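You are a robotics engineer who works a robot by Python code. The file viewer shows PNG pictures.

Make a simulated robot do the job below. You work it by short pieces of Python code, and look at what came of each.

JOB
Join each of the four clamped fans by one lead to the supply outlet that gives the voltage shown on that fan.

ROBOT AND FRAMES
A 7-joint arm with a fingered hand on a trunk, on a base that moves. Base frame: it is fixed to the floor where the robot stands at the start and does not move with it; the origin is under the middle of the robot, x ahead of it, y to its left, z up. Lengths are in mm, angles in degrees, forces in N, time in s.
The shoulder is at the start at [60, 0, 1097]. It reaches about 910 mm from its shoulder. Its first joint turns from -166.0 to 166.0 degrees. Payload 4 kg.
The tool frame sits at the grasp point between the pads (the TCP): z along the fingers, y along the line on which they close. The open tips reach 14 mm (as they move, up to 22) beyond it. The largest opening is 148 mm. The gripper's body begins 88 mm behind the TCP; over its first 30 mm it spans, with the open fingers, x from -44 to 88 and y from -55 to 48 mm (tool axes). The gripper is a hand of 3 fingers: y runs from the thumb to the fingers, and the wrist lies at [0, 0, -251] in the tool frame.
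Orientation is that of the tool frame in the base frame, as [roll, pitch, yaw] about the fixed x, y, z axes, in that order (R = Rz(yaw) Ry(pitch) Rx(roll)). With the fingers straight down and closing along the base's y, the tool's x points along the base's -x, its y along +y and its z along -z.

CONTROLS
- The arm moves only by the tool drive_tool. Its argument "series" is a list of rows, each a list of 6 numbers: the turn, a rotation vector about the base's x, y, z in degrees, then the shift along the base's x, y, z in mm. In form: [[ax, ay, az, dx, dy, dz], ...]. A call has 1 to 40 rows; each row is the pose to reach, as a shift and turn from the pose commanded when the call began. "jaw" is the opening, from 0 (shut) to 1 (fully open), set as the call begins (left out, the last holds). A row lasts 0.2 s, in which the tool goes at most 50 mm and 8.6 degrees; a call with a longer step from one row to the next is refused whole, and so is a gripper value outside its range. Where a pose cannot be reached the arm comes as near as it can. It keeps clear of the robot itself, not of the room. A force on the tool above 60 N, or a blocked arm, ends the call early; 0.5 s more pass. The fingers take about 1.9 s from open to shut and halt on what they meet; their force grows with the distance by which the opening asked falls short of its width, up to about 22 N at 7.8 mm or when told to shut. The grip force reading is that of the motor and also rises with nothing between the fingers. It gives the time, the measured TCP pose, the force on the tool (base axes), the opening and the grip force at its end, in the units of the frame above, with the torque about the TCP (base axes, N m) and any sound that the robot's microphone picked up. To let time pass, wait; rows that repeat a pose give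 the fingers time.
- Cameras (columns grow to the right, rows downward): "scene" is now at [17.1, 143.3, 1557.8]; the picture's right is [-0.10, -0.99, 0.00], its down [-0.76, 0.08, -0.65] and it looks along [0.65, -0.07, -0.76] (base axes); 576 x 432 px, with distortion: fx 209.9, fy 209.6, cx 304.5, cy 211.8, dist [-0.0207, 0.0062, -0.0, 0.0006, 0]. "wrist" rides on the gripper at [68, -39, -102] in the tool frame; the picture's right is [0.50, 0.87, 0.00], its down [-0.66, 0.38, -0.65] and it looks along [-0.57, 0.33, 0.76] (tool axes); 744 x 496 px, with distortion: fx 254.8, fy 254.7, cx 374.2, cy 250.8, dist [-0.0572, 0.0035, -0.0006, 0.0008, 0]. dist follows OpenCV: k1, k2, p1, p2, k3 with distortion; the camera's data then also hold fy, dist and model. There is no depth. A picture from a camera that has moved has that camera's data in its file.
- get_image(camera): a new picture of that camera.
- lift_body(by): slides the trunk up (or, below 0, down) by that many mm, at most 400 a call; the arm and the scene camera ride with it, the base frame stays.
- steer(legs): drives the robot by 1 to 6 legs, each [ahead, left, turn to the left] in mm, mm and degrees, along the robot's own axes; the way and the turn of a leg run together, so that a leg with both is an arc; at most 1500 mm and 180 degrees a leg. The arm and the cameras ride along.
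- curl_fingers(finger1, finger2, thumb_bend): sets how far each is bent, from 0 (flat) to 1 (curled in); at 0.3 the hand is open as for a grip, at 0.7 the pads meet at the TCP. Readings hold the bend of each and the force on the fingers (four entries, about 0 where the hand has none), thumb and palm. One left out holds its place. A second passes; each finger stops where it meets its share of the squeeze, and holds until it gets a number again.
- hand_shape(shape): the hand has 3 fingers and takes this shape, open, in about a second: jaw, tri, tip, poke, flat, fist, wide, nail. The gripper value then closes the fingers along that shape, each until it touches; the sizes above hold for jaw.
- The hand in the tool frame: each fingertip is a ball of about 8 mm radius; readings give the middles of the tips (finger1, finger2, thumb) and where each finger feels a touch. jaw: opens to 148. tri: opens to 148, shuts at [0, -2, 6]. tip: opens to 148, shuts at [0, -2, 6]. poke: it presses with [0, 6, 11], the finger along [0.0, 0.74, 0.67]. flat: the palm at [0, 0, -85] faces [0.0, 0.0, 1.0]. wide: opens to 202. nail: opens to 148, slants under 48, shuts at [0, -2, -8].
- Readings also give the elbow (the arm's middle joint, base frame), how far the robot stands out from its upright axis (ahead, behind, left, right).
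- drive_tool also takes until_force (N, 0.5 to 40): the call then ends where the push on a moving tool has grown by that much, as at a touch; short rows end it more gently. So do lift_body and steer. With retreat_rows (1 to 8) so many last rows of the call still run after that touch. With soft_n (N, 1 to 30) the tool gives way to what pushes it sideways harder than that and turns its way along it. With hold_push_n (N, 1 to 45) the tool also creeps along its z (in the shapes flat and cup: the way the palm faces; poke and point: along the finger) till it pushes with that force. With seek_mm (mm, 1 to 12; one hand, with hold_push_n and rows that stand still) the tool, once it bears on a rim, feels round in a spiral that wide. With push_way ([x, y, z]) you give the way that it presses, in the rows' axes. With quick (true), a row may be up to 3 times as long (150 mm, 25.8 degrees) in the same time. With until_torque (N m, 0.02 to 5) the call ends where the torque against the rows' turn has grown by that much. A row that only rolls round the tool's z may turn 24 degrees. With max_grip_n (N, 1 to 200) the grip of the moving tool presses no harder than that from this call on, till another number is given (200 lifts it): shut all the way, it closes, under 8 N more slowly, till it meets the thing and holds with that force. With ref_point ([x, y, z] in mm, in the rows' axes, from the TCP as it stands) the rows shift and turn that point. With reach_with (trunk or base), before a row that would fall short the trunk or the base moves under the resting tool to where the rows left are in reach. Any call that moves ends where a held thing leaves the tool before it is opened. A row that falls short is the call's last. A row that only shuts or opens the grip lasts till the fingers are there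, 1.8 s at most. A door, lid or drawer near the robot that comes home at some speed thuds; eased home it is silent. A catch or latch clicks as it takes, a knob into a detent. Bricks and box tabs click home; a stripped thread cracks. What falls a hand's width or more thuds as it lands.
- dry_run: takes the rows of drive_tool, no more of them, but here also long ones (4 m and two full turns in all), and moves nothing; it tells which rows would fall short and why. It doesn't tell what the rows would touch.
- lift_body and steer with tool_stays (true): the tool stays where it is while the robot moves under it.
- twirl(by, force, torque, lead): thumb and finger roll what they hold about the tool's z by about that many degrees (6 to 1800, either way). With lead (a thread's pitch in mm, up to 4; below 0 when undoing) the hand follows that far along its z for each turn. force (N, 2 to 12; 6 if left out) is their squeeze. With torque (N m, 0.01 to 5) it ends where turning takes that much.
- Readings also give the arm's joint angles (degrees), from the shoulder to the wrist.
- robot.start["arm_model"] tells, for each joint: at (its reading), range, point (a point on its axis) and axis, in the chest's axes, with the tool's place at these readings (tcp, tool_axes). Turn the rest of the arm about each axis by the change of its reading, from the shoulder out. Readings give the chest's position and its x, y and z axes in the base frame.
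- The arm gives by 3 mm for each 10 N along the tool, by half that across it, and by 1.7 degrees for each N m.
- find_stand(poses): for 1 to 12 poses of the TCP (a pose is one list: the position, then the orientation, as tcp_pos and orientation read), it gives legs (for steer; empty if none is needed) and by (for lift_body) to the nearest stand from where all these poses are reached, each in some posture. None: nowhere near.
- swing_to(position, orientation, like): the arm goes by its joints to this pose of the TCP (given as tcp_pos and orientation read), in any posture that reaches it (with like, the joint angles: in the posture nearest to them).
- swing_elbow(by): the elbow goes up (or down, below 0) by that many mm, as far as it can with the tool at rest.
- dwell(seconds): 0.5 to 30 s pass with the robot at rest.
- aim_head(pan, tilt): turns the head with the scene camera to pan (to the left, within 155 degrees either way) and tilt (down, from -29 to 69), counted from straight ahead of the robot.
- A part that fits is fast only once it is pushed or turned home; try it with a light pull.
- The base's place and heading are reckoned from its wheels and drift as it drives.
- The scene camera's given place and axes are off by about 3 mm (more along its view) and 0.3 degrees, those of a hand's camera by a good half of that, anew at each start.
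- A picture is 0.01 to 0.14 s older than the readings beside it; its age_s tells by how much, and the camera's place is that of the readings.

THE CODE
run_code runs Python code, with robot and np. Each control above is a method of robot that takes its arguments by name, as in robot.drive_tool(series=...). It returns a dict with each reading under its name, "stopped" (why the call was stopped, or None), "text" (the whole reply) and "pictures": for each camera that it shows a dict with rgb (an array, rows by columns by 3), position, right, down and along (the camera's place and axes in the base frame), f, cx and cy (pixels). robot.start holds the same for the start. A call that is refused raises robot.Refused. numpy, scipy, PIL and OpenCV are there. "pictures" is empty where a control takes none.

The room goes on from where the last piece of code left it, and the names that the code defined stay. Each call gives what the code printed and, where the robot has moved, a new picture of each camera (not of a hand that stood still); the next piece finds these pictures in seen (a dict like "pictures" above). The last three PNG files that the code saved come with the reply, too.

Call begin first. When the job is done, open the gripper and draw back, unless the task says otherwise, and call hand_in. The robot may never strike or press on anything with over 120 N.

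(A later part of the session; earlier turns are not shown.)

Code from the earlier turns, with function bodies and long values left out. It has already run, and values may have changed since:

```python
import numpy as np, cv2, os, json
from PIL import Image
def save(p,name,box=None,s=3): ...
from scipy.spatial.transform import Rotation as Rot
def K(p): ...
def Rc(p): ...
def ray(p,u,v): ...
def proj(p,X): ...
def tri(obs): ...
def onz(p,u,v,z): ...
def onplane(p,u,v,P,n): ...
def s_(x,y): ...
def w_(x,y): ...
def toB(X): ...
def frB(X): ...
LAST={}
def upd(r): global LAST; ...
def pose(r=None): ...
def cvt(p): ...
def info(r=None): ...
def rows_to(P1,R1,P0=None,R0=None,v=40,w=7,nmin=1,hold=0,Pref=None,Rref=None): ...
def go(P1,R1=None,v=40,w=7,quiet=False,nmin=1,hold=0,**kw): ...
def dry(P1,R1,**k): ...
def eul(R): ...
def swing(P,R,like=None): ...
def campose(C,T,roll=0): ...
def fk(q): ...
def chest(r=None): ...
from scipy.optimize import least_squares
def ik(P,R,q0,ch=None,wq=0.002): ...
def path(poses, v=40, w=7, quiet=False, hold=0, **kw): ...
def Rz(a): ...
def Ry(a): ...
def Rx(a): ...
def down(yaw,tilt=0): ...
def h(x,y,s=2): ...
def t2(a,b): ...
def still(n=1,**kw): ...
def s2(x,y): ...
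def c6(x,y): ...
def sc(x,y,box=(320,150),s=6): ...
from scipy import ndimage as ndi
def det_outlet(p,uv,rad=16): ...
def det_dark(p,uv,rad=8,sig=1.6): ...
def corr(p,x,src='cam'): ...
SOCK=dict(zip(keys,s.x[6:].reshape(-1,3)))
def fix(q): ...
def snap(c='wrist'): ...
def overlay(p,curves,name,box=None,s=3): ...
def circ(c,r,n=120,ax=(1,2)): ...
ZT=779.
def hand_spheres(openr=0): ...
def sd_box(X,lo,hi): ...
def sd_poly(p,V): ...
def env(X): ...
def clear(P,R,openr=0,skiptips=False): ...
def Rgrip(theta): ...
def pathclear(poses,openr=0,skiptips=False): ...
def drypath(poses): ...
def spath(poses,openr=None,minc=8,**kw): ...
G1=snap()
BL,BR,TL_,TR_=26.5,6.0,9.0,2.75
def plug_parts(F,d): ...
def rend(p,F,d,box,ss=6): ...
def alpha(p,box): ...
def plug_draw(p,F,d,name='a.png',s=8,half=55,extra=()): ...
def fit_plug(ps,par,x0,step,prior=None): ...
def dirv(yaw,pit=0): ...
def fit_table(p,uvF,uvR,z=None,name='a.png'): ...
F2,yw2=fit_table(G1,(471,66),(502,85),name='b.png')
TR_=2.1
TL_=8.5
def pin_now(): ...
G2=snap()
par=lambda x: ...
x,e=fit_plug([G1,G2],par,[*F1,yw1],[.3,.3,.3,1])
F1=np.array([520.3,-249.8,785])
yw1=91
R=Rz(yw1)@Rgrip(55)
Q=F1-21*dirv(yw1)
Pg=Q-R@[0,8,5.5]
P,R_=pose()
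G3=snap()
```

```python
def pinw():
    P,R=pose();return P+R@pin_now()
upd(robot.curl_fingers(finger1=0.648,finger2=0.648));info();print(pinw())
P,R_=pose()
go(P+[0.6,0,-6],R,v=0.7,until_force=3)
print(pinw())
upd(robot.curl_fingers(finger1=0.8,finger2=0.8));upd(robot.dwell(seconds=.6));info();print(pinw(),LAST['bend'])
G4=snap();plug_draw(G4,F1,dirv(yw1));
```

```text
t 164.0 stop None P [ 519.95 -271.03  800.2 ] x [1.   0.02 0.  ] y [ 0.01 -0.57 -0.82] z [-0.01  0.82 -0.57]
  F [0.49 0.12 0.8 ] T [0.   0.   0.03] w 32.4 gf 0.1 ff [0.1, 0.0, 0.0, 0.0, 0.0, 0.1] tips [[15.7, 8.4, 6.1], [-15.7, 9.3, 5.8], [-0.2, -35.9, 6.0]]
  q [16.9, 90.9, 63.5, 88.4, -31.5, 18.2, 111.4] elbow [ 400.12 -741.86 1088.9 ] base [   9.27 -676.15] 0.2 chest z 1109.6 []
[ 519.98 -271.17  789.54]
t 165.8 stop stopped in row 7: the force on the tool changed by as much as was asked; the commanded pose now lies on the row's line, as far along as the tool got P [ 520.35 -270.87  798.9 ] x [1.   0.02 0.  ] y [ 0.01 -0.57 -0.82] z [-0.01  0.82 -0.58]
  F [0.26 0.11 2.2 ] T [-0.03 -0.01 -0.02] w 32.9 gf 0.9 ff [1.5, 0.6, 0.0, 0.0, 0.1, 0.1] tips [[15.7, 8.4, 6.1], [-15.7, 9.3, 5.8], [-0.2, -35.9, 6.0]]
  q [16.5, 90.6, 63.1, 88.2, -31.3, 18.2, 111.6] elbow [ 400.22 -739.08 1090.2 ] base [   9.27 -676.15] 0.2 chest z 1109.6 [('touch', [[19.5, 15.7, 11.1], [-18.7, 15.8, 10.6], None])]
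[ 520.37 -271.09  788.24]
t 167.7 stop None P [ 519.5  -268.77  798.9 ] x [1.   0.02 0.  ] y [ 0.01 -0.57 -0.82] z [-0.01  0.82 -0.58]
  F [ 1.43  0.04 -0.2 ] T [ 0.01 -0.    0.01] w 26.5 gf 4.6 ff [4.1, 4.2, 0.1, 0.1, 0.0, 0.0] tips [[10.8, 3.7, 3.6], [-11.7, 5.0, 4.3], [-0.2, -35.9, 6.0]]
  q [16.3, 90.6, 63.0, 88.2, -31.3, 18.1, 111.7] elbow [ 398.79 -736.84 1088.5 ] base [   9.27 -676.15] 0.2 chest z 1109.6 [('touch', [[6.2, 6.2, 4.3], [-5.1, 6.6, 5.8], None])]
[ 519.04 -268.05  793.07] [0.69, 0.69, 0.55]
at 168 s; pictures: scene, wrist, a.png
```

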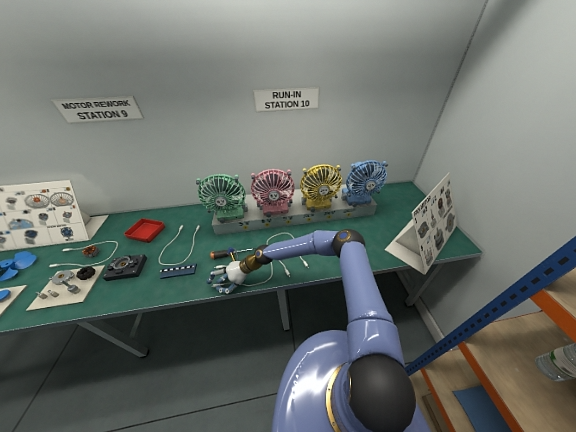

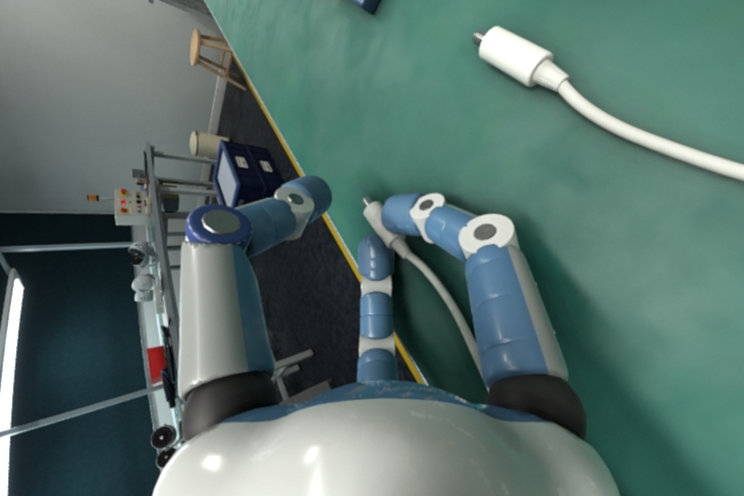

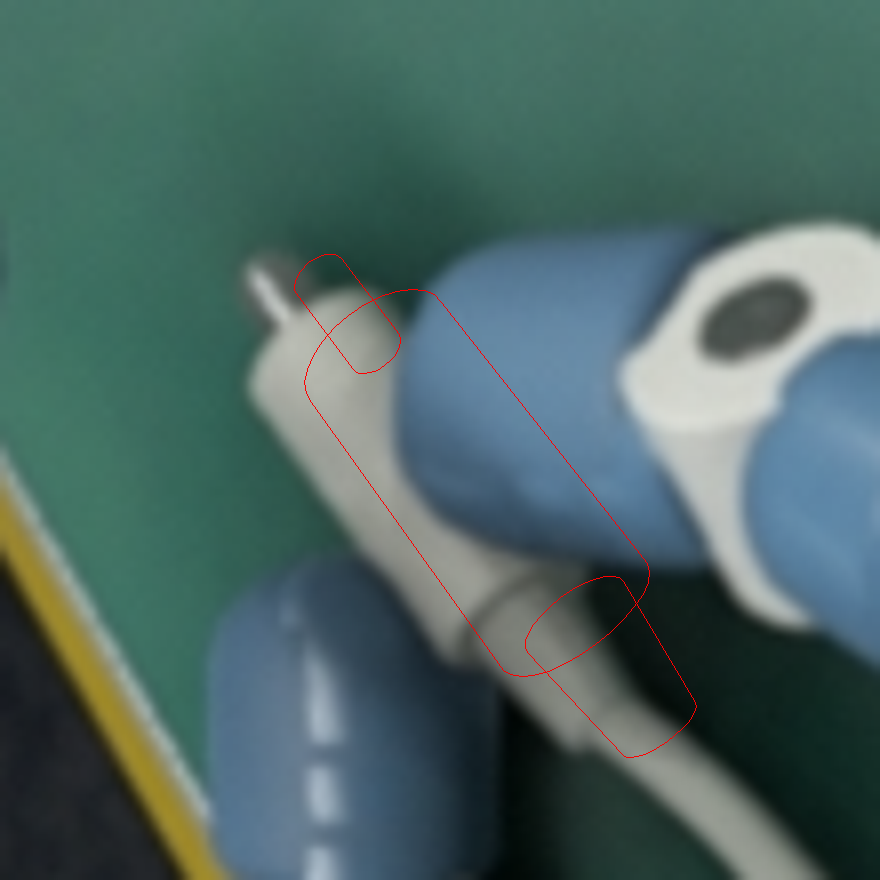

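```python
P,R_=pose()
go(P+[0,0,20],R,v=4)
def inhand(p,x0,name='a.png',wy=0.15,wx=0.6,show=True):
    # x: F in tool frame (3), direction angles: a (toward -y from z), b (toward +x)
    def dt(x): a,b=np.radians(x[3:5]);return np.array([np.sin(b),-np.sin(a)*np.cos(b),np.cos(a)*np.cos(b)])
    par=lambda x:(p['tcp']+p['R']@x[:3],p['R']@dt(x))
    pin=pin_now()
    def prior(x):
        d=dt(x);q=x[:3]+d*((pin-x[:3])@d);return np.array([(q[0]-PINX)*wx*3,x[4]*wy])
    x,e=fit_plug([p],par,x0,[.3,.3,.3,1,1],prior)
    d=dt(x);s_=(x[:3]-pin)@d;q=x[:3]-d*s_
    if show: print('inhand',x,'rms',round(e,3),'front ahead of pinch',round(s_,1),'axis-pinch',q-pin,'world d',p['R']@d)
    plug_draw(p,*par(x),name);return x,d
PINX=0.
G5=snap()
d0=np.array([0,-np.sin(np.radians(35)),np.cos(np.radians(35))])
XH,DH=inhand(G5,[*(np.array([0,7,5])+d0*19),35,0])
```

```text
t 168.9 stop None P [ 519.38 -270.35  817.7 ] x [1.   0.02 0.  ] y [ 0.02 -0.58 -0.82] z [-0.02  0.82 -0.58]
  F [-0.14  0.17  0.4 ] T [ 0.02  0.04 -0.01] w 26.5 gf 4.9 ff [4.1, 4.3, 0.1, 0.0, 0.0, 0.0] tips [[10.8, 3.7, 3.6], [-11.7, 5.0, 4.3], [-0.2, -35.9, 6.0]]
  q [16.7, 88.1, 63.6, 89.4, -30.2, 19.0, 112.3] elbow [ 399.84 -741.75 1106.5 ] base [   9.27 -676.15] 0.2 chest z 1109.6 [('touch', [[5.2, 5.7, 5.2], [-5.3, 6.1, 5.8], None])]
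inhand [-0.6  -3.9  23.36 40.83  2.52] rms 0.206 front ahead of pinch 20.0 axis-pinch [-1.03  4.85  4.25] world d [0.02 0.99 0.1 ]
at 169 s; pictures: scene, wrist, a.png
```

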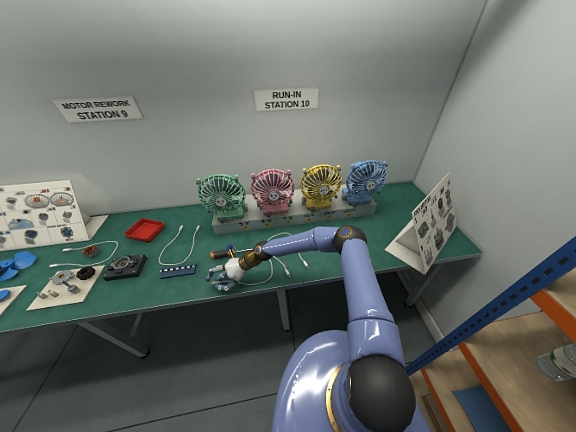

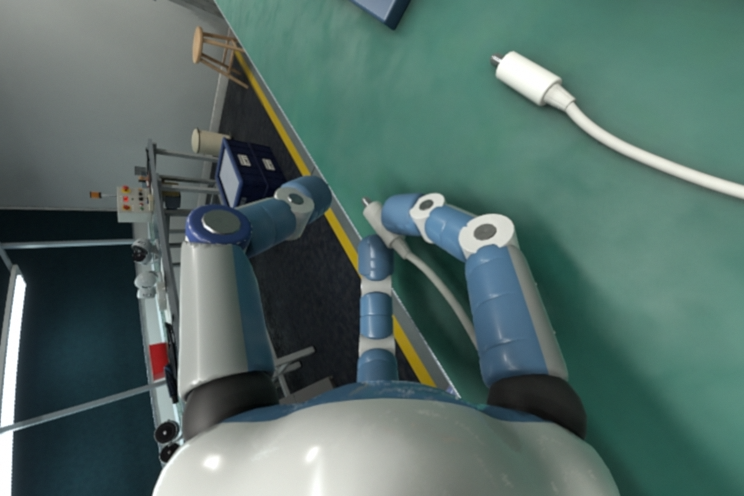

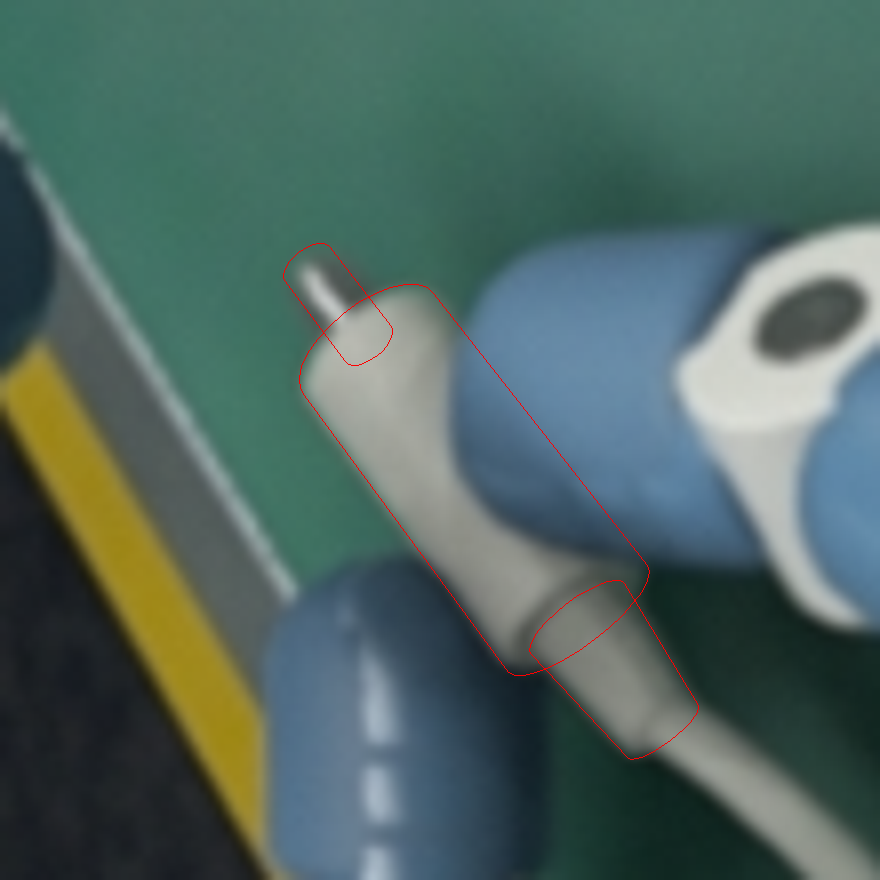

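```python
r=upd(robot.curl_fingers(finger1=1.0,finger2=1.0));print(r['text']);upd(robot.dwell(seconds=1));info()
G5=snap();XH,DH=inhand(G5,XH)
```

```text
time_s: 169.8
tcp_pos: [583.9, -44.8, 817.5]
orientation: [-125.2, -0.2, 24.5]
wrist_force: [-0.3, -0.3, 0.1]
mean force: [0.21, -0.06, 0.02]
wrist_torque: [0.01, 0.01, -0.02]
grip_width: 23.7
grip_force: 7.4
shape: fingers
bend: [0.7, 0.7, 0.55]
finger forces: [7.5, 7.5, 0.0, 0.0, 0.0, 0.1]
fingertips: [[10.9, 1.1, 2.9], [-11.0, 1.7, 2.0], [-0.2, -35.9, 6.0]]
touch: [[5.5, 0.8, 4.0], [-5.0, 2.8, 4.0], -]
joint angles: [16.7, 88.1, 63.7, 89.4, -30.2, 19.0, 112.3]
elbow: [658.8, -525.4, 1106.5]
trunk travel left (down, up): [-545.0, 45.0]
robot x, y, heading: [273.8, -618.3, 23.3]
stands out: [610.0, 310.0, 441.0, 291.0]
chest position: [271.8, -618.3, 1109.6]
chest axes: [[0.9192, 0.3938, -0.0001], [-0.3938, 0.9192, -0.0001], [0.0001, 0.0001, 1.0]]
head pan, tilt: [-10.0, 41.9]
t 170.8 stop None P [ 519.51 -270.29  817.5 ] x [1.   0.02 0.  ] y [ 0.02 -0.58 -0.82] z [-0.02  0.82 -0.58]
  F [ 1.26 -0.1  -0.5 ] T [-0.01  0.    0.  ] w 23.7 gf 7.4 ff [7.6, 7.4, 0.0, 0.0, 0.0, 0.0] tips [[10.9, 1.1, 2.9], [-11.0, 1.7, 2.0], [-0.2, -35.9, 6.0]]
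  q [16.7, 88.1, 63.7, 89.4, -30.2, 19.0, 112.3] elbow [ 399.84 -741.75 1106.5 ] base [   9.27 -676.15] 0.2 chest z 1109.6 [('touch', [[6.1, 2.0, 4.4], [-4.8, 2.8, 4.3], None])]
inhand [-1.25 -7.29 21.89 41.37  0.55] rms 0.204 front ahead of pinch 20.3 axis-pinch [-1.39  4.74  4.19] world d [-0.02  0.99  0.11]
at 171 s; pictures: scene, wrist, a.png
```

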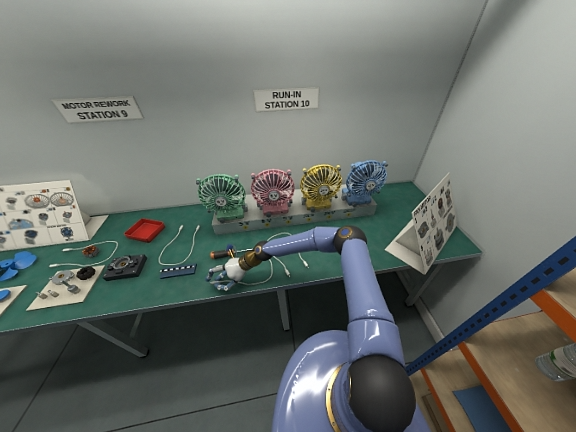

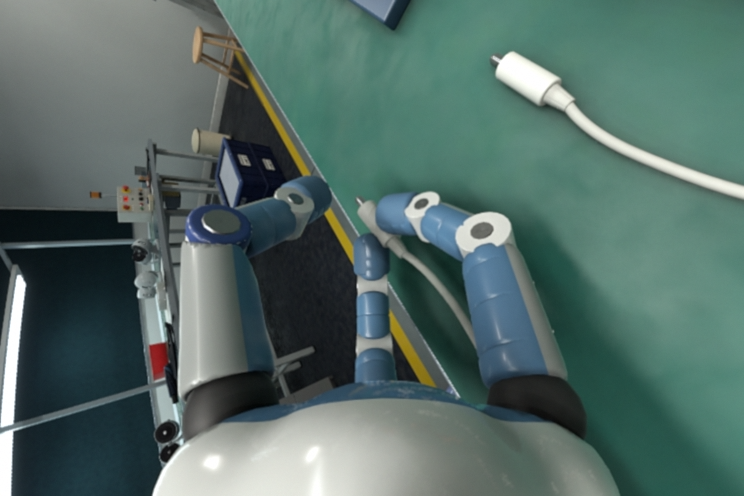

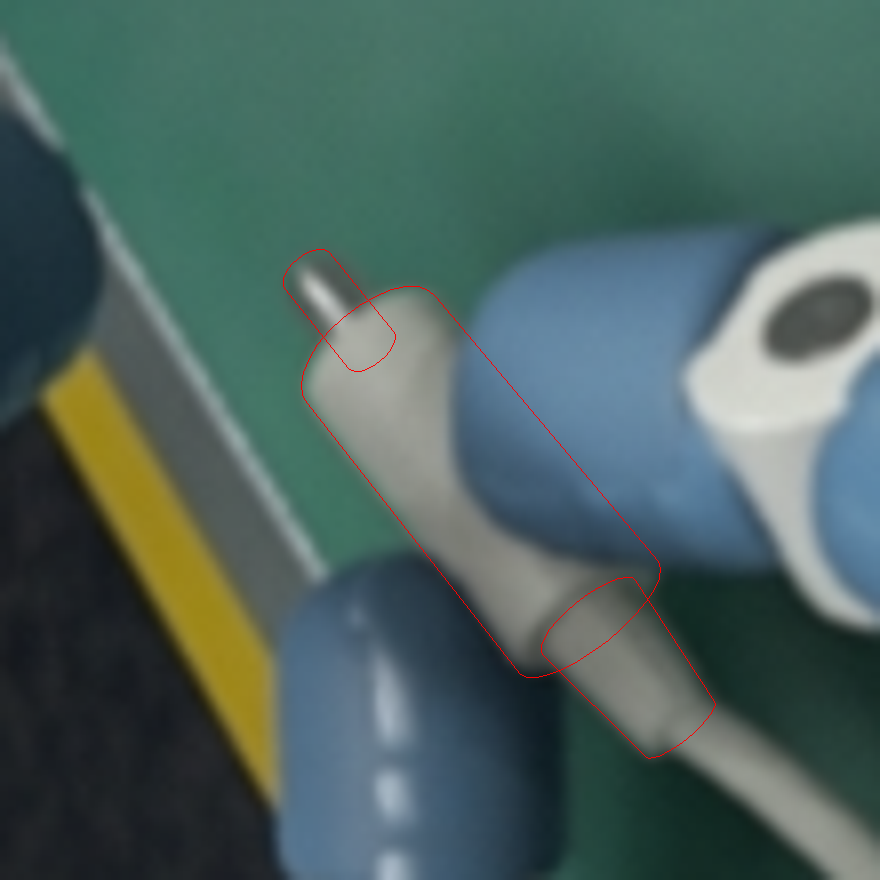

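```python
R0g=Rgrip(53)
spath([([540,-290,900],R),([600,-450,930],Rz(50)@R0g),([660,-630,900],Rz(10)@R0g),([725,-703,850],R0g)],v=20,w=4)
G6=snap();XH,DH=inhand(G6,XH)
```

```text
clear {'bench': 29.1, 'box': 57.8, 'foot': 52.9}
t 177.9 stop None P [ 724.62 -704.7   851.2 ] x [-0.   -1.   -0.01] y [-0.6  0.  -0.8] z [ 0.8  0.  -0.6]
  F [-0.26  0.66 -1.  ] T [-0.01 -0.02 -0.03] w 23.7 gf 6.2 ff [6.0, 6.4, 0.0, 0.1, 0.0, 0.0] tips [[9.7, 0.8, 3.3], [-9.8, 2.1, 2.0], [-0.2, -35.9, 6.0]]
  q [26.9, 58.6, 30.0, 102.2, 14.7, -30.4, 141.3] elbow [ 344.65 -793.65 1257.1 ] base [   9.27 -676.15] 0.2 chest z 1109.1 [('touch', [[5.4, 2.3, 4.8], [-4.9, 4.2, 4.4], None])]
inhand [-0.47 -7.31 20.73 42.   -0.59] rms 0.199 front ahead of pinch 19.3 axis-pinch [-0.22  4.15  3.74] world d [1.   0.01 0.09]
at 178 s; pictures: scene, wrist, a.png
```

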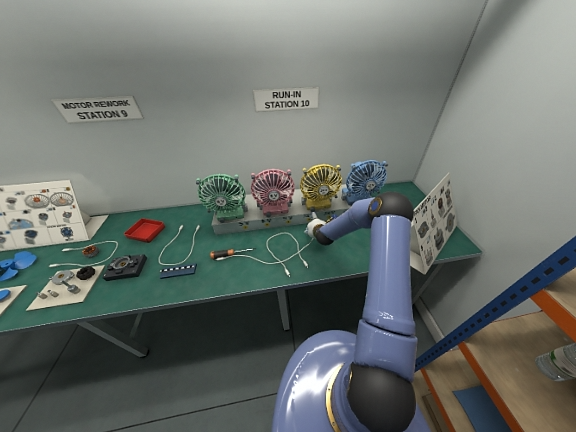

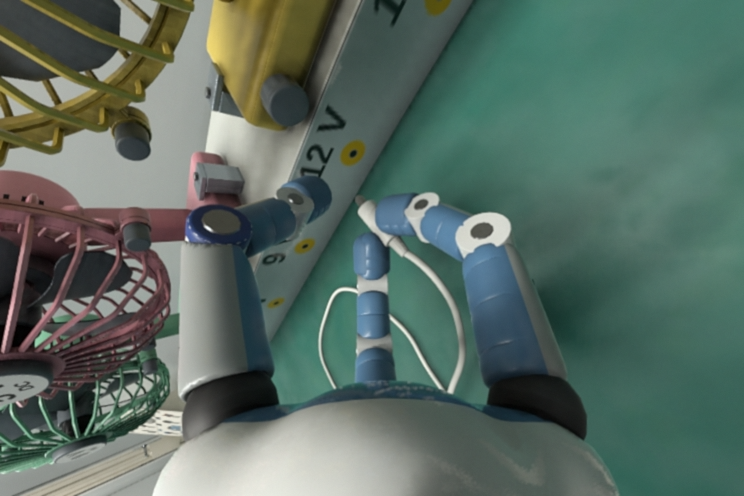

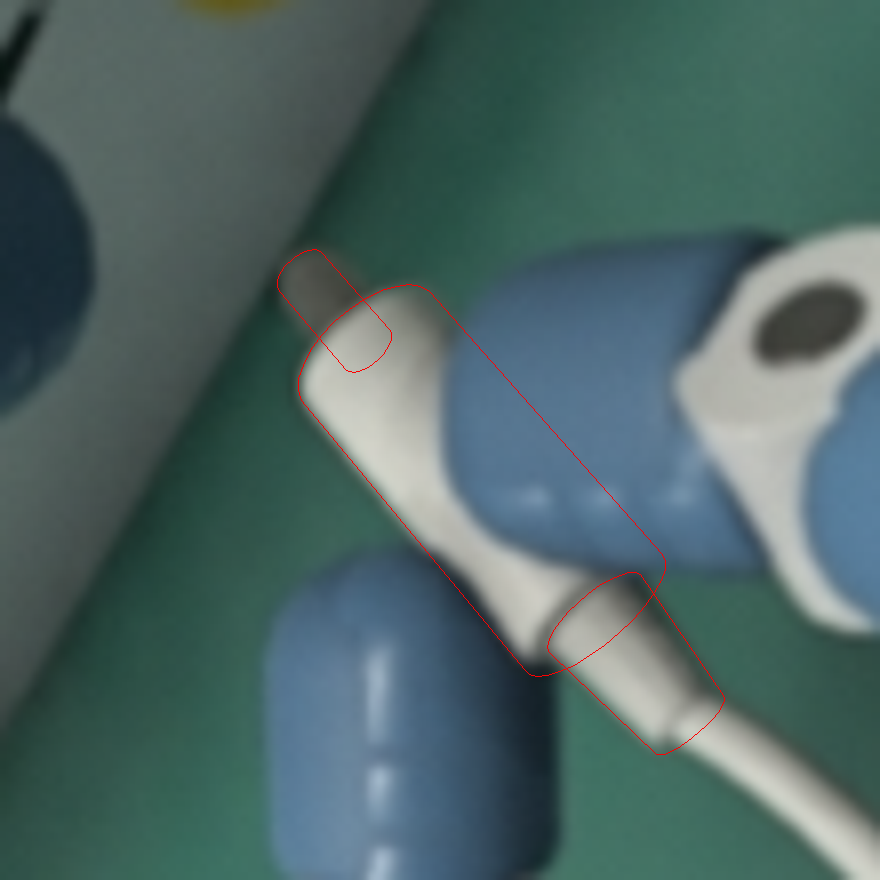

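```python
def hole(p,k,xface=None,rad=None):
    X=SOCK[k];dist=np.linalg.norm(X-p['position'])
    uv=det_outlet(p,proj(p,X),int(254*16/dist)+4) if k.isdigit() else det_dark(p,proj(p,X),8,max(1.6,254*1.6/dist))
    if uv is None: return None
    return onplane(p,*uv,[xface or X[0],0,0],[1,0,0])
H=hole(G6,'12');print(H,SOCK['12'])
def align_R(R,d,target=(1,0,0)):
    w=R@d;ax=np.cross(w,target);return Rot.from_rotvec(ax/max(1e-9,np.linalg.norm(ax))*np.arcsin(np.linalg.norm(ax))).as_matrix()@R
upd(robot.curl_fingers(thumb_bend=0.625))
Ri=align_R(Rgrip(53),DH);TIP=XH[:3]+DH*TL_
go(H-[7,0,0]-Ri@TIP,Ri,v=15)
G7=snap();XH,DH=inhand(G7,XH);print(hole(G7,'12'),G7['tcp']+G7['R']@(XH[:3]+DH*TL_))
```

```text
[ 815.01 -701.08  807.79] [ 815.01 -702.65  810.09]
t 180.2 stop None P [ 779.41 -701.65  815.8 ] x [-0.01 -1.   -0.  ] y [-0.67  0.01 -0.74] z [ 0.74 -0.01 -0.67]
  F [-0.18 -0.68 -0.1 ] T [ 0.01 -0.02  0.  ] w 11.1 gf 6.5 ff [6.3, 6.4, 0.0, 0.0, 0.0, 0.0] tips [[9.7, 0.8, 3.3], [-9.8, 2.1, 2.0], [0.6, -22.9, 6.5]]
  q [16.3, 64.8, 20.5, 83.4, 27.6, -16.6, 135.4] elbow [ 375.78 -752.79 1219.4 ] base [   9.27 -676.15] 0.2 chest z 1109.1 [('touch', [[4.2, 3.0, 5.4], [-4.2, 4.1, 4.8], None])]
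inhand [  2.7  -10.15  15.88  62.33  10.99] rms 0.239 front ahead of pinch 16.6 axis-pinch [-0.42  2.87  5.65] world d [ 0.92 -0.2   0.34]
None [ 805.78 -706.24  815.61]
at 180 s; pictures: scene, wrist, a.png
```

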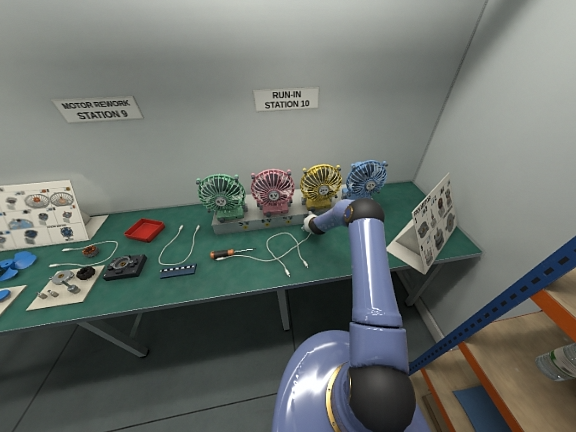

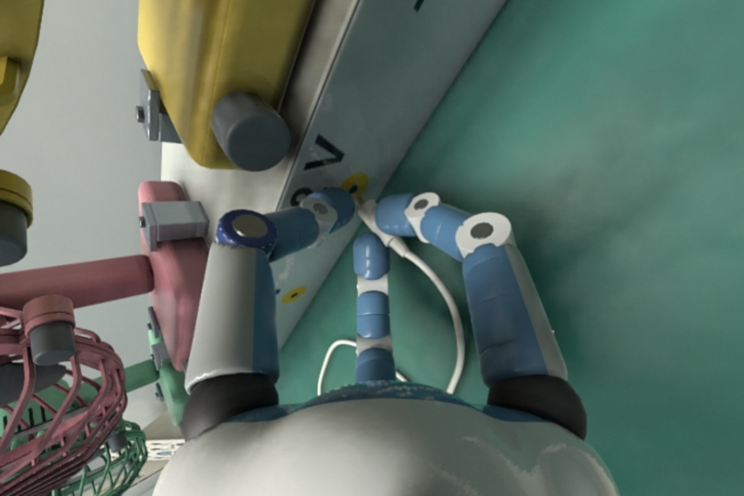

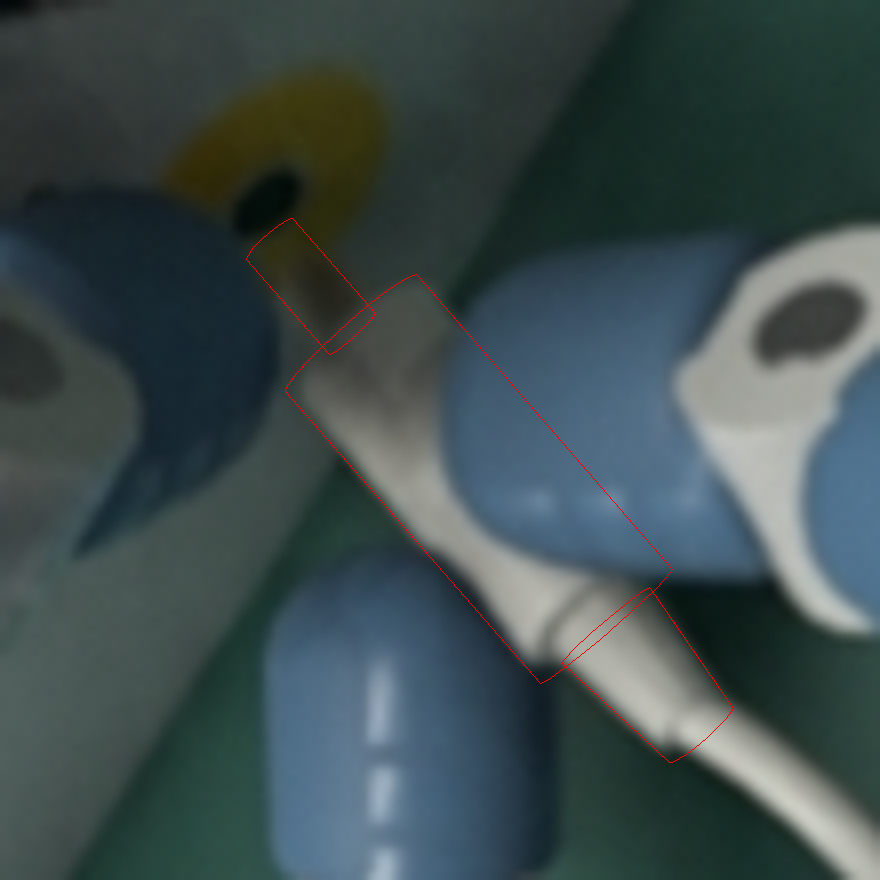

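```python
def dt(x): a,b=np.radians(x[3:5]);return np.array([np.sin(b),-np.sin(a)*np.cos(b),np.cos(a)*np.cos(b)])
XH=np.array([-0.47,-7.31,20.73,42,-0.59]);DH=dt(XH);TIP=XH[:3]+DH*TL_
u6=det_outlet(G6,proj(G6,SOCK['12']),22);u7=det_dark(G7,proj(G7,SOCK['12']),6,2.2);print(u6,u7)
print(tri([(G6,*u6),(G7,*u7)]))
for xf in(812,815): print(onplane(G7,*u7,[xf,0,0],[1,0,0]))
print('tip',G7['tcp']+G7['R']@TIP)
def bright(p,g=0.6):
    q=dict(p);q['rgb']=(255*(p['rgb']/255.)**g).astype(np.uint8);return q
def show_hand(p,name='a.png',H=None,half=45,s=10,g=0.65):
    F=p['tcp']+p['R']@XH[:3];d=p['R']@dt(XH)
    ex=[(F+np.outer(np.arange(TL_,TL_+16,2),d),(0,255,255))]
    if H is not None: ex.append((H,(0,255,0)))
    return plug_draw(bright(p,g),F,d,name,s=s,half=half,extra=ex)
show_hand(G7);
```

```text
[352.78 153.28] [352.85 189.1 ]
(array([ 814.8 , -701.78,  807.2 ]), array([0.94, 0.94]))
[ 812.   -704.45  809.89]
[ 815.   -702.18  806.1 ]
tip [ 808.21 -701.38  807.36]
at 180 s; pictures: a.png
```

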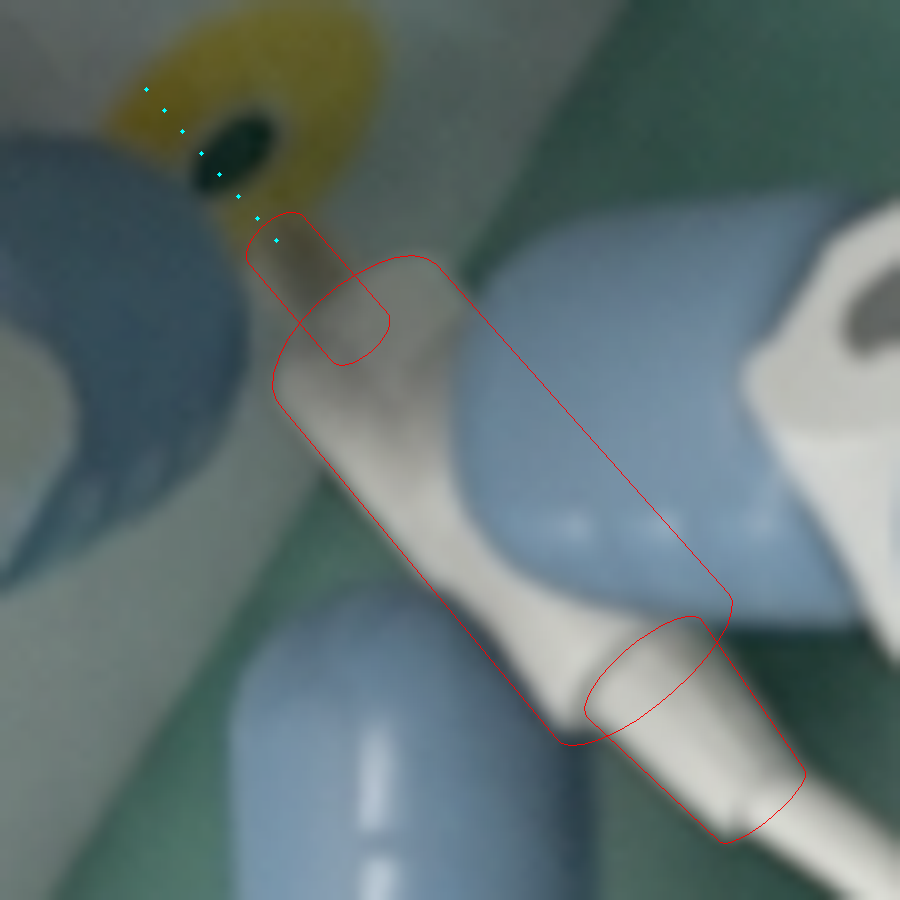

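```python
upd(robot.curl_fingers(thumb_bend=0.648))
def tipw():
    P,R=pose();return P+R@TIP
def nudge(d,n=None,**kw):
    d=np.array(d,float);n=n or max(1,int(np.ceil(np.linalg.norm(d)/kw.pop('v',2.))))
    r=upd(robot.drive_tool(series=[[0,0,0,*map(float,frB(d*(i+1)/n))] for i in range(n)],**kw));return r
def st_():
    P,R=pose();print('t',LAST['time_s'],'tip',P+R@TIP,'F',toB(LAST.get('mean force',LAST['wrist_force'])),'T',toB(LAST['wrist_torque']),'ff',LAST['finger forces'],'pin',pin_now(),LAST['fingertips'][0][0]-LAST['fingertips'][1][0],(LAST['stopped'] or '')[:30],[(k,LAST[k]) for k in LAST if 'sound' in k or 'hear' in k])
nudge([2,-0.8,-0.6]);st_()
nudge([8,0,0],n=16,until_force=2.0);st_()
upd(robot.dwell(seconds=.5));st_();print(LAST['text'])
G8=snap();show_hand(G8);
```

```text
t 181.9 tip [ 809.89 -700.26  807.16] F [-0.13 -0.05  0.8 ] T [0.02 0.   0.  ] ff [6.2, 6.3, 0.1, 0.0, 0.0, 0.1] pin [-0.05  1.45  2.65] 19.5  []
t 184.4 tip [ 813.91 -700.83  807.96] F [-0.06 -0.41  0.4 ] T [-0.01  0.   -0.01] ff [7.2, 7.0, 0.1, 0.1, 0.0, 0.0] pin [-0.05  1.45  2.65] 19.5 stopped in row 10: the force o []
t 184.9 tip [ 813.91 -700.83  807.96] F [-0.61 -0.1   0.04] T [ 0.01 -0.03 -0.01] ff [7.2, 6.8, 0.0, 0.1, 0.1, 0.0] pin [-0.05  1.45  2.65] 19.5  []
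time_s: 184.9
tcp_pos: [997.2, -336.8, 816.4]
orientation: [-132.0, 0.0, -67.6]
wrist_force: [-0.2, -0.3, 0.7]
mean force: [-0.52, -0.33, 0.04]
wrist_torque: [0.02, -0.02, -0.01]
grip_width: 8.0
grip_force: 7.1
shape: fingers
bend: [0.7, 0.71, 0.64]
finger forces: [7.2, 6.8, 0.0, 0.1, 0.1, 0.0]
fingertips: [[9.7, 0.8, 3.3], [-9.8, 2.1, 2.0], [0.0, -18.9, 5.8]]
touch: [[5.1, 2.7, 7.0], [-5.0, 3.9, 5.4], -]
joint angles: [15.5, 65.4, 19.7, 81.4, 28.5, -15.4, 134.9]
elbow: [641.2, -537.7, 1218.7]
trunk travel left (down, up): [-545.0, 45.0]
robot x, y, heading: [273.9, -618.3, 23.3]
stands out: [806.0, 310.0, 324.0, 291.0]
chest position: [271.8, -618.4, 1109.1]
chest axes: [[0.9192, 0.3938, -0.0001], [-0.3938, 0.9192, 0.0], [0.0001, 0.0001, 1.0]]
head pan, tilt: [-10.0, 41.9]
at 185 s; pictures: scene, wrist, a.png
```

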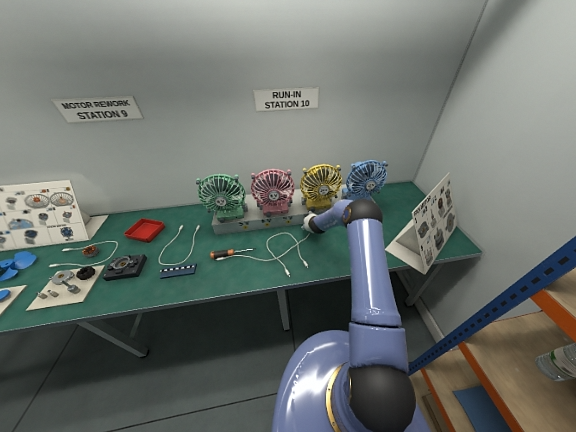

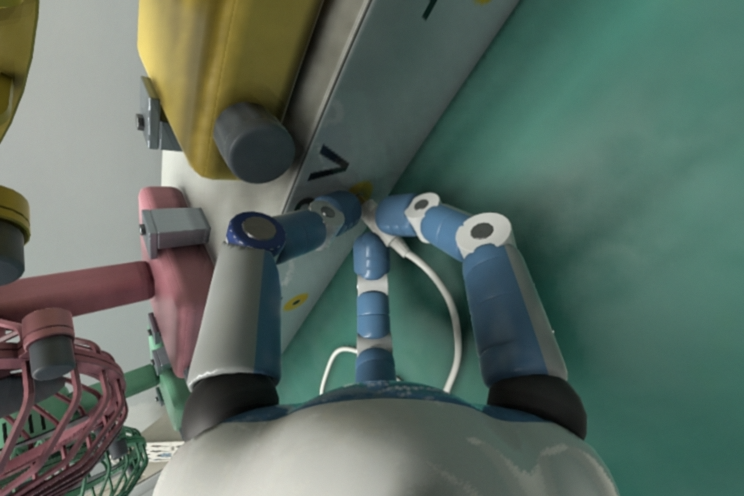

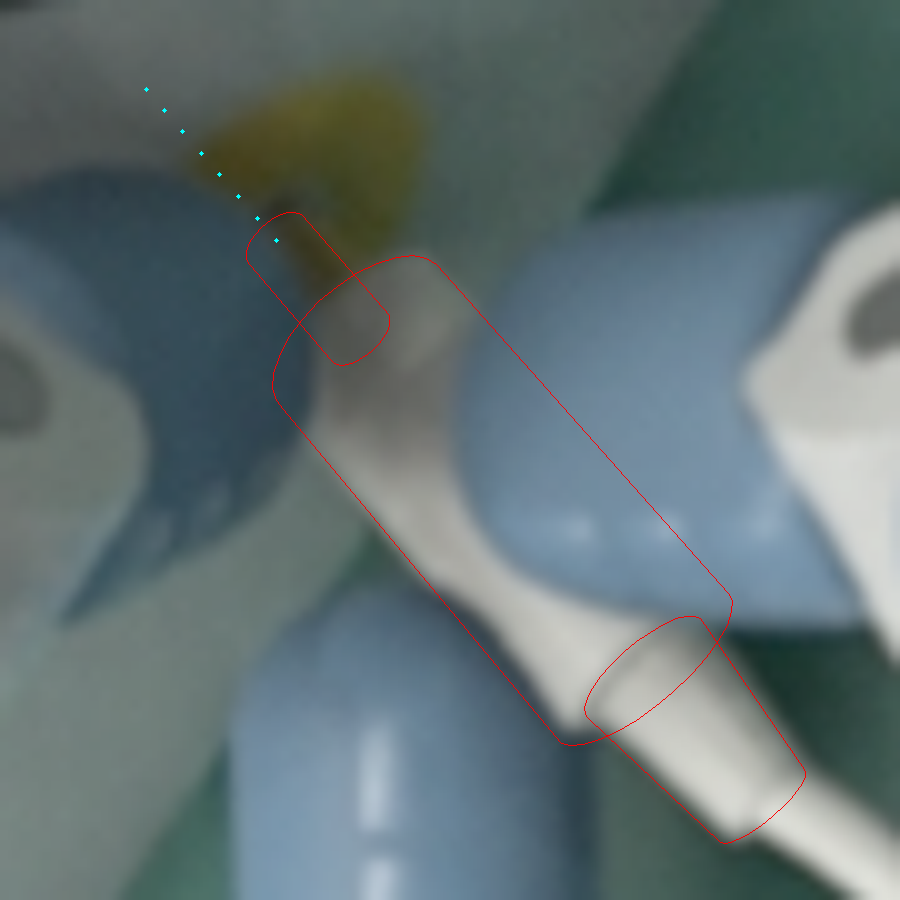

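```python
nudge([3,0,0],n=6,until_force=4.0);st_()
upd(robot.dwell(seconds=.5));st_()
G9=snap();show_hand(G9);
```

```text
t 186.2 tip [ 813.7  -700.48  807.91] F [-3.49 -0.03 -0.1 ] T [ 0.03  0.03 -0.01] ff [7.7, 7.6, 0.1, 0.0, 0.0, 0.0] pin [0.15 2.1  2.9 ] 19.9  []
t 186.8 tip [ 813.7  -700.48  807.91] F [-2.68  0.09 -0.35] T [ 0.01 -0.01  0.  ] ff [7.8, 7.6, 0.1, 0.0, 0.1, 0.1] pin [0.15 2.1  2.9 ] 19.9  []
at 187 s; pictures: scene, wrist, a.png
```

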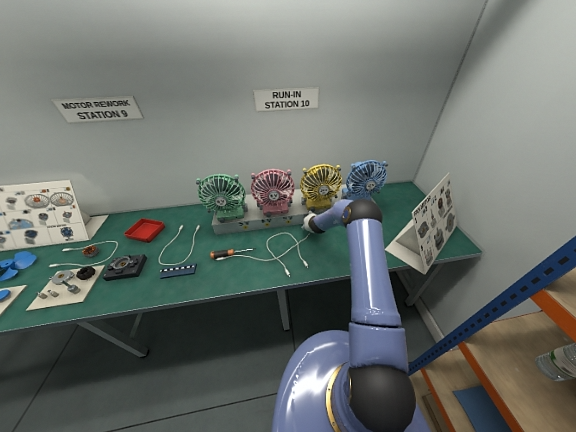

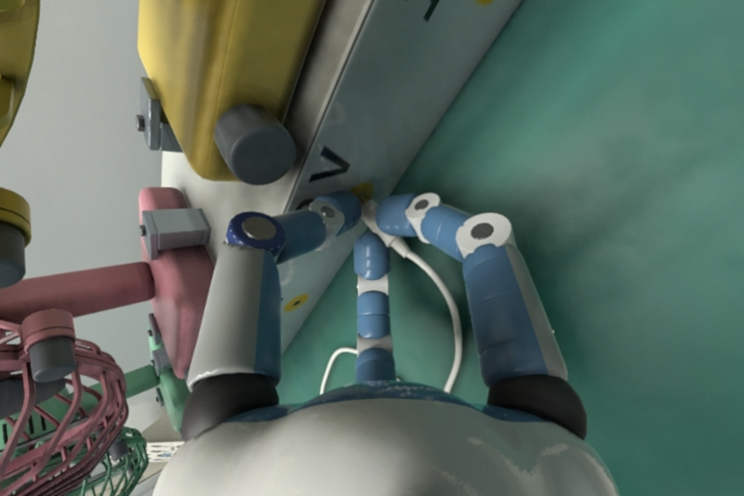

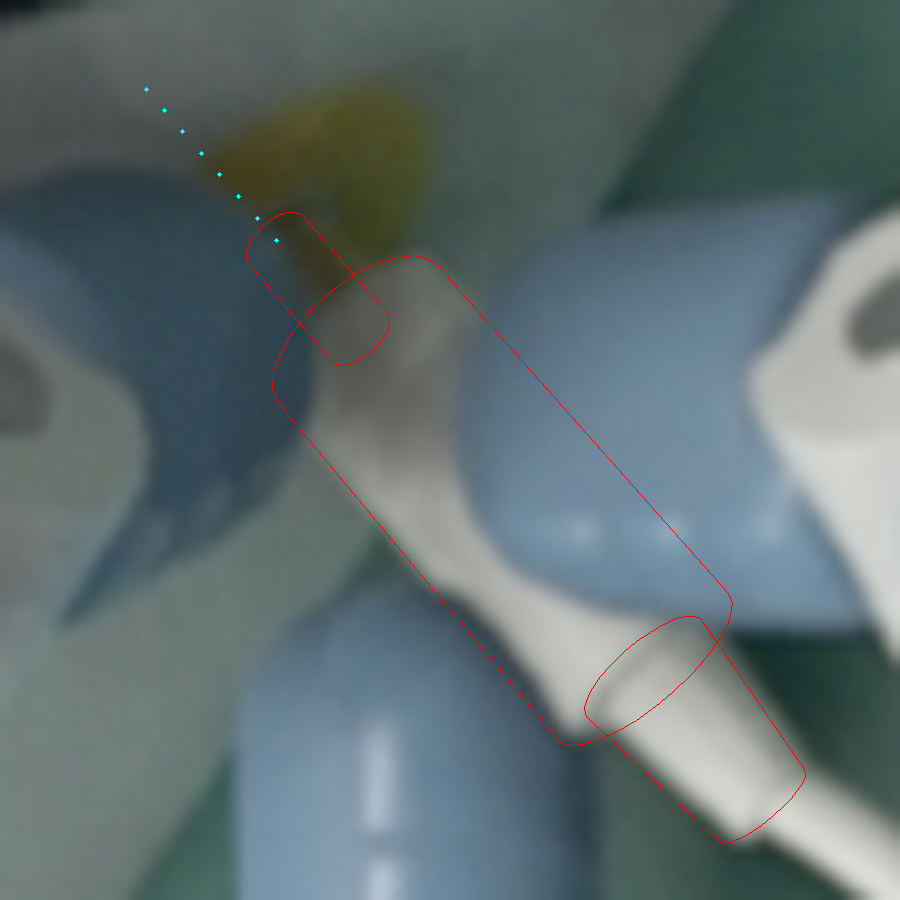

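```python
for i in range(2):
    nudge([1.2,0,0],n=3);upd(robot.dwell(seconds=.5));st_()
G9=snap();show_hand(G9);
```

```text
t 187.9 tip [ 817.7  -700.77  808.01] F [-4.49 -0.12 -0.14] T [ 0.02 -0.02  0.01] ff [8.0, 7.9, 0.0, 0.0, 0.0, 0.0] pin [0.15 2.1  2.9 ] 19.9  []
t 189.3 tip [ 818.13 -700.76  807.76] F [-5.21  0.05  0.15] T [-0.01  0.03 -0.05] ff [8.1, 8.1, 0.0, 0.0, 0.0, 0.0] pin [0.15 2.1  2.9 ] 19.9  []
at 189 s; pictures: scene, wrist, a.png
```

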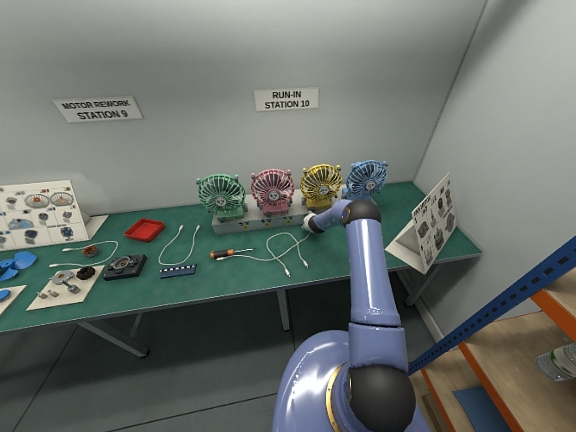

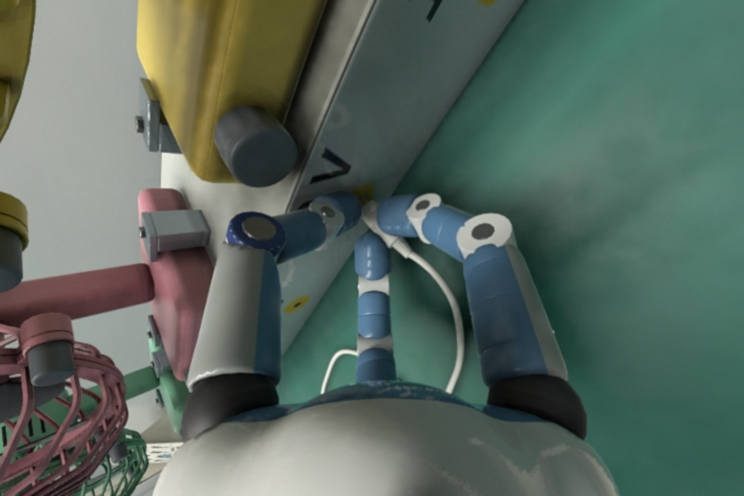

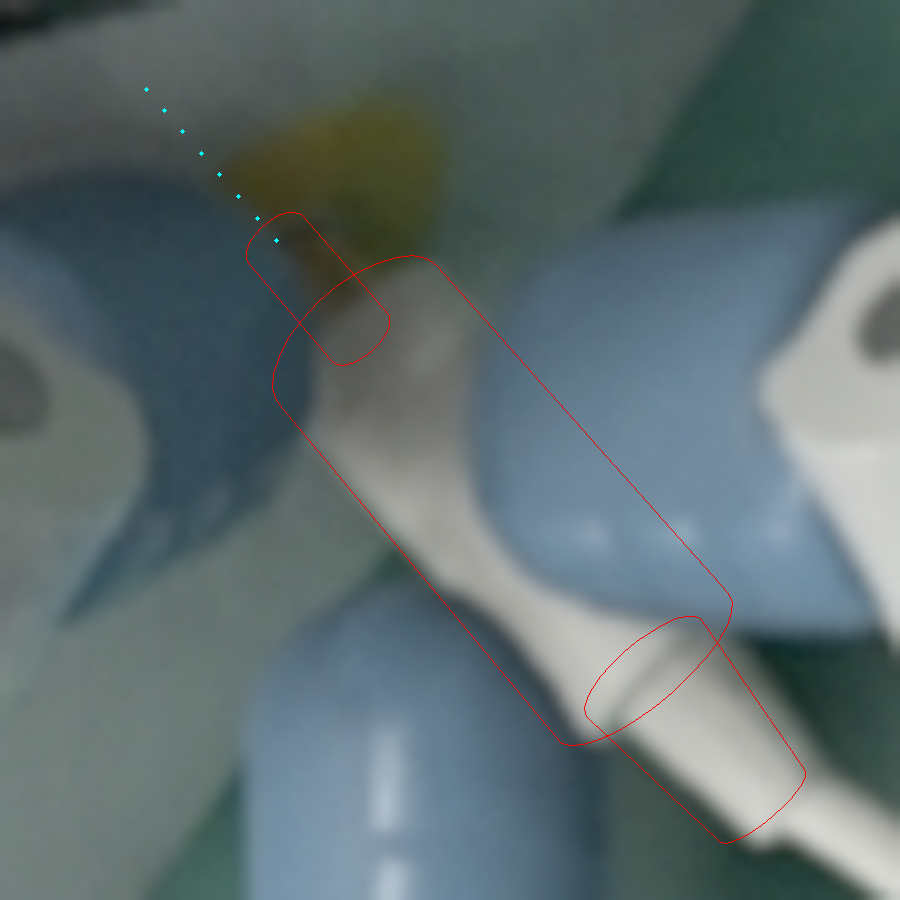

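```python
nudge([-12,0,0],v=4);st_()
upd(robot.curl_fingers(thumb_bend=0.58))
def snapavg(n=4):
    p=snap();acc=p['rgb'].astype(float)
    for i in range(n-1): acc+=snap()['rgb']
    p['rgb']=np.round(acc/n).astype(np.uint8);return p
Ga=snapavg()
P,R=pose();go(P+[-45,0,40],R,v=20,quiet=True)
Gb=snapavg();XH,DH=inhand(Gb,XH);st_()
show_hand(Ga,'b.png');
```

```text
t 190.1 tip [ 808.94 -700.99  806.96] F [-0.41 -0.7   0.8 ] T [0.02 0.   0.03] ff [6.7, 6.6, 0.0, 0.1, 0.0, 0.0] pin [0.15 2.1  2.9 ] 19.9  []
inhand [-0.54 -7.63 20.71 46.1  -0.17] rms 0.194 front ahead of pinch 19.4 axis-pinch [-0.64  4.22  4.39] world d [ 1.   -0.01  0.07]
t 192.3 tip [ 761.33 -698.9   846.96] F [-0.33  0.25 -1.  ] T [ 0.01 -0.    0.01] ff [7.0, 6.6, 0.0, 0.0, 0.1, 0.0] pin [0.15 2.1  2.9 ] 19.9  []
at 192 s; pictures: scene, wrist, a.png, b.png
```

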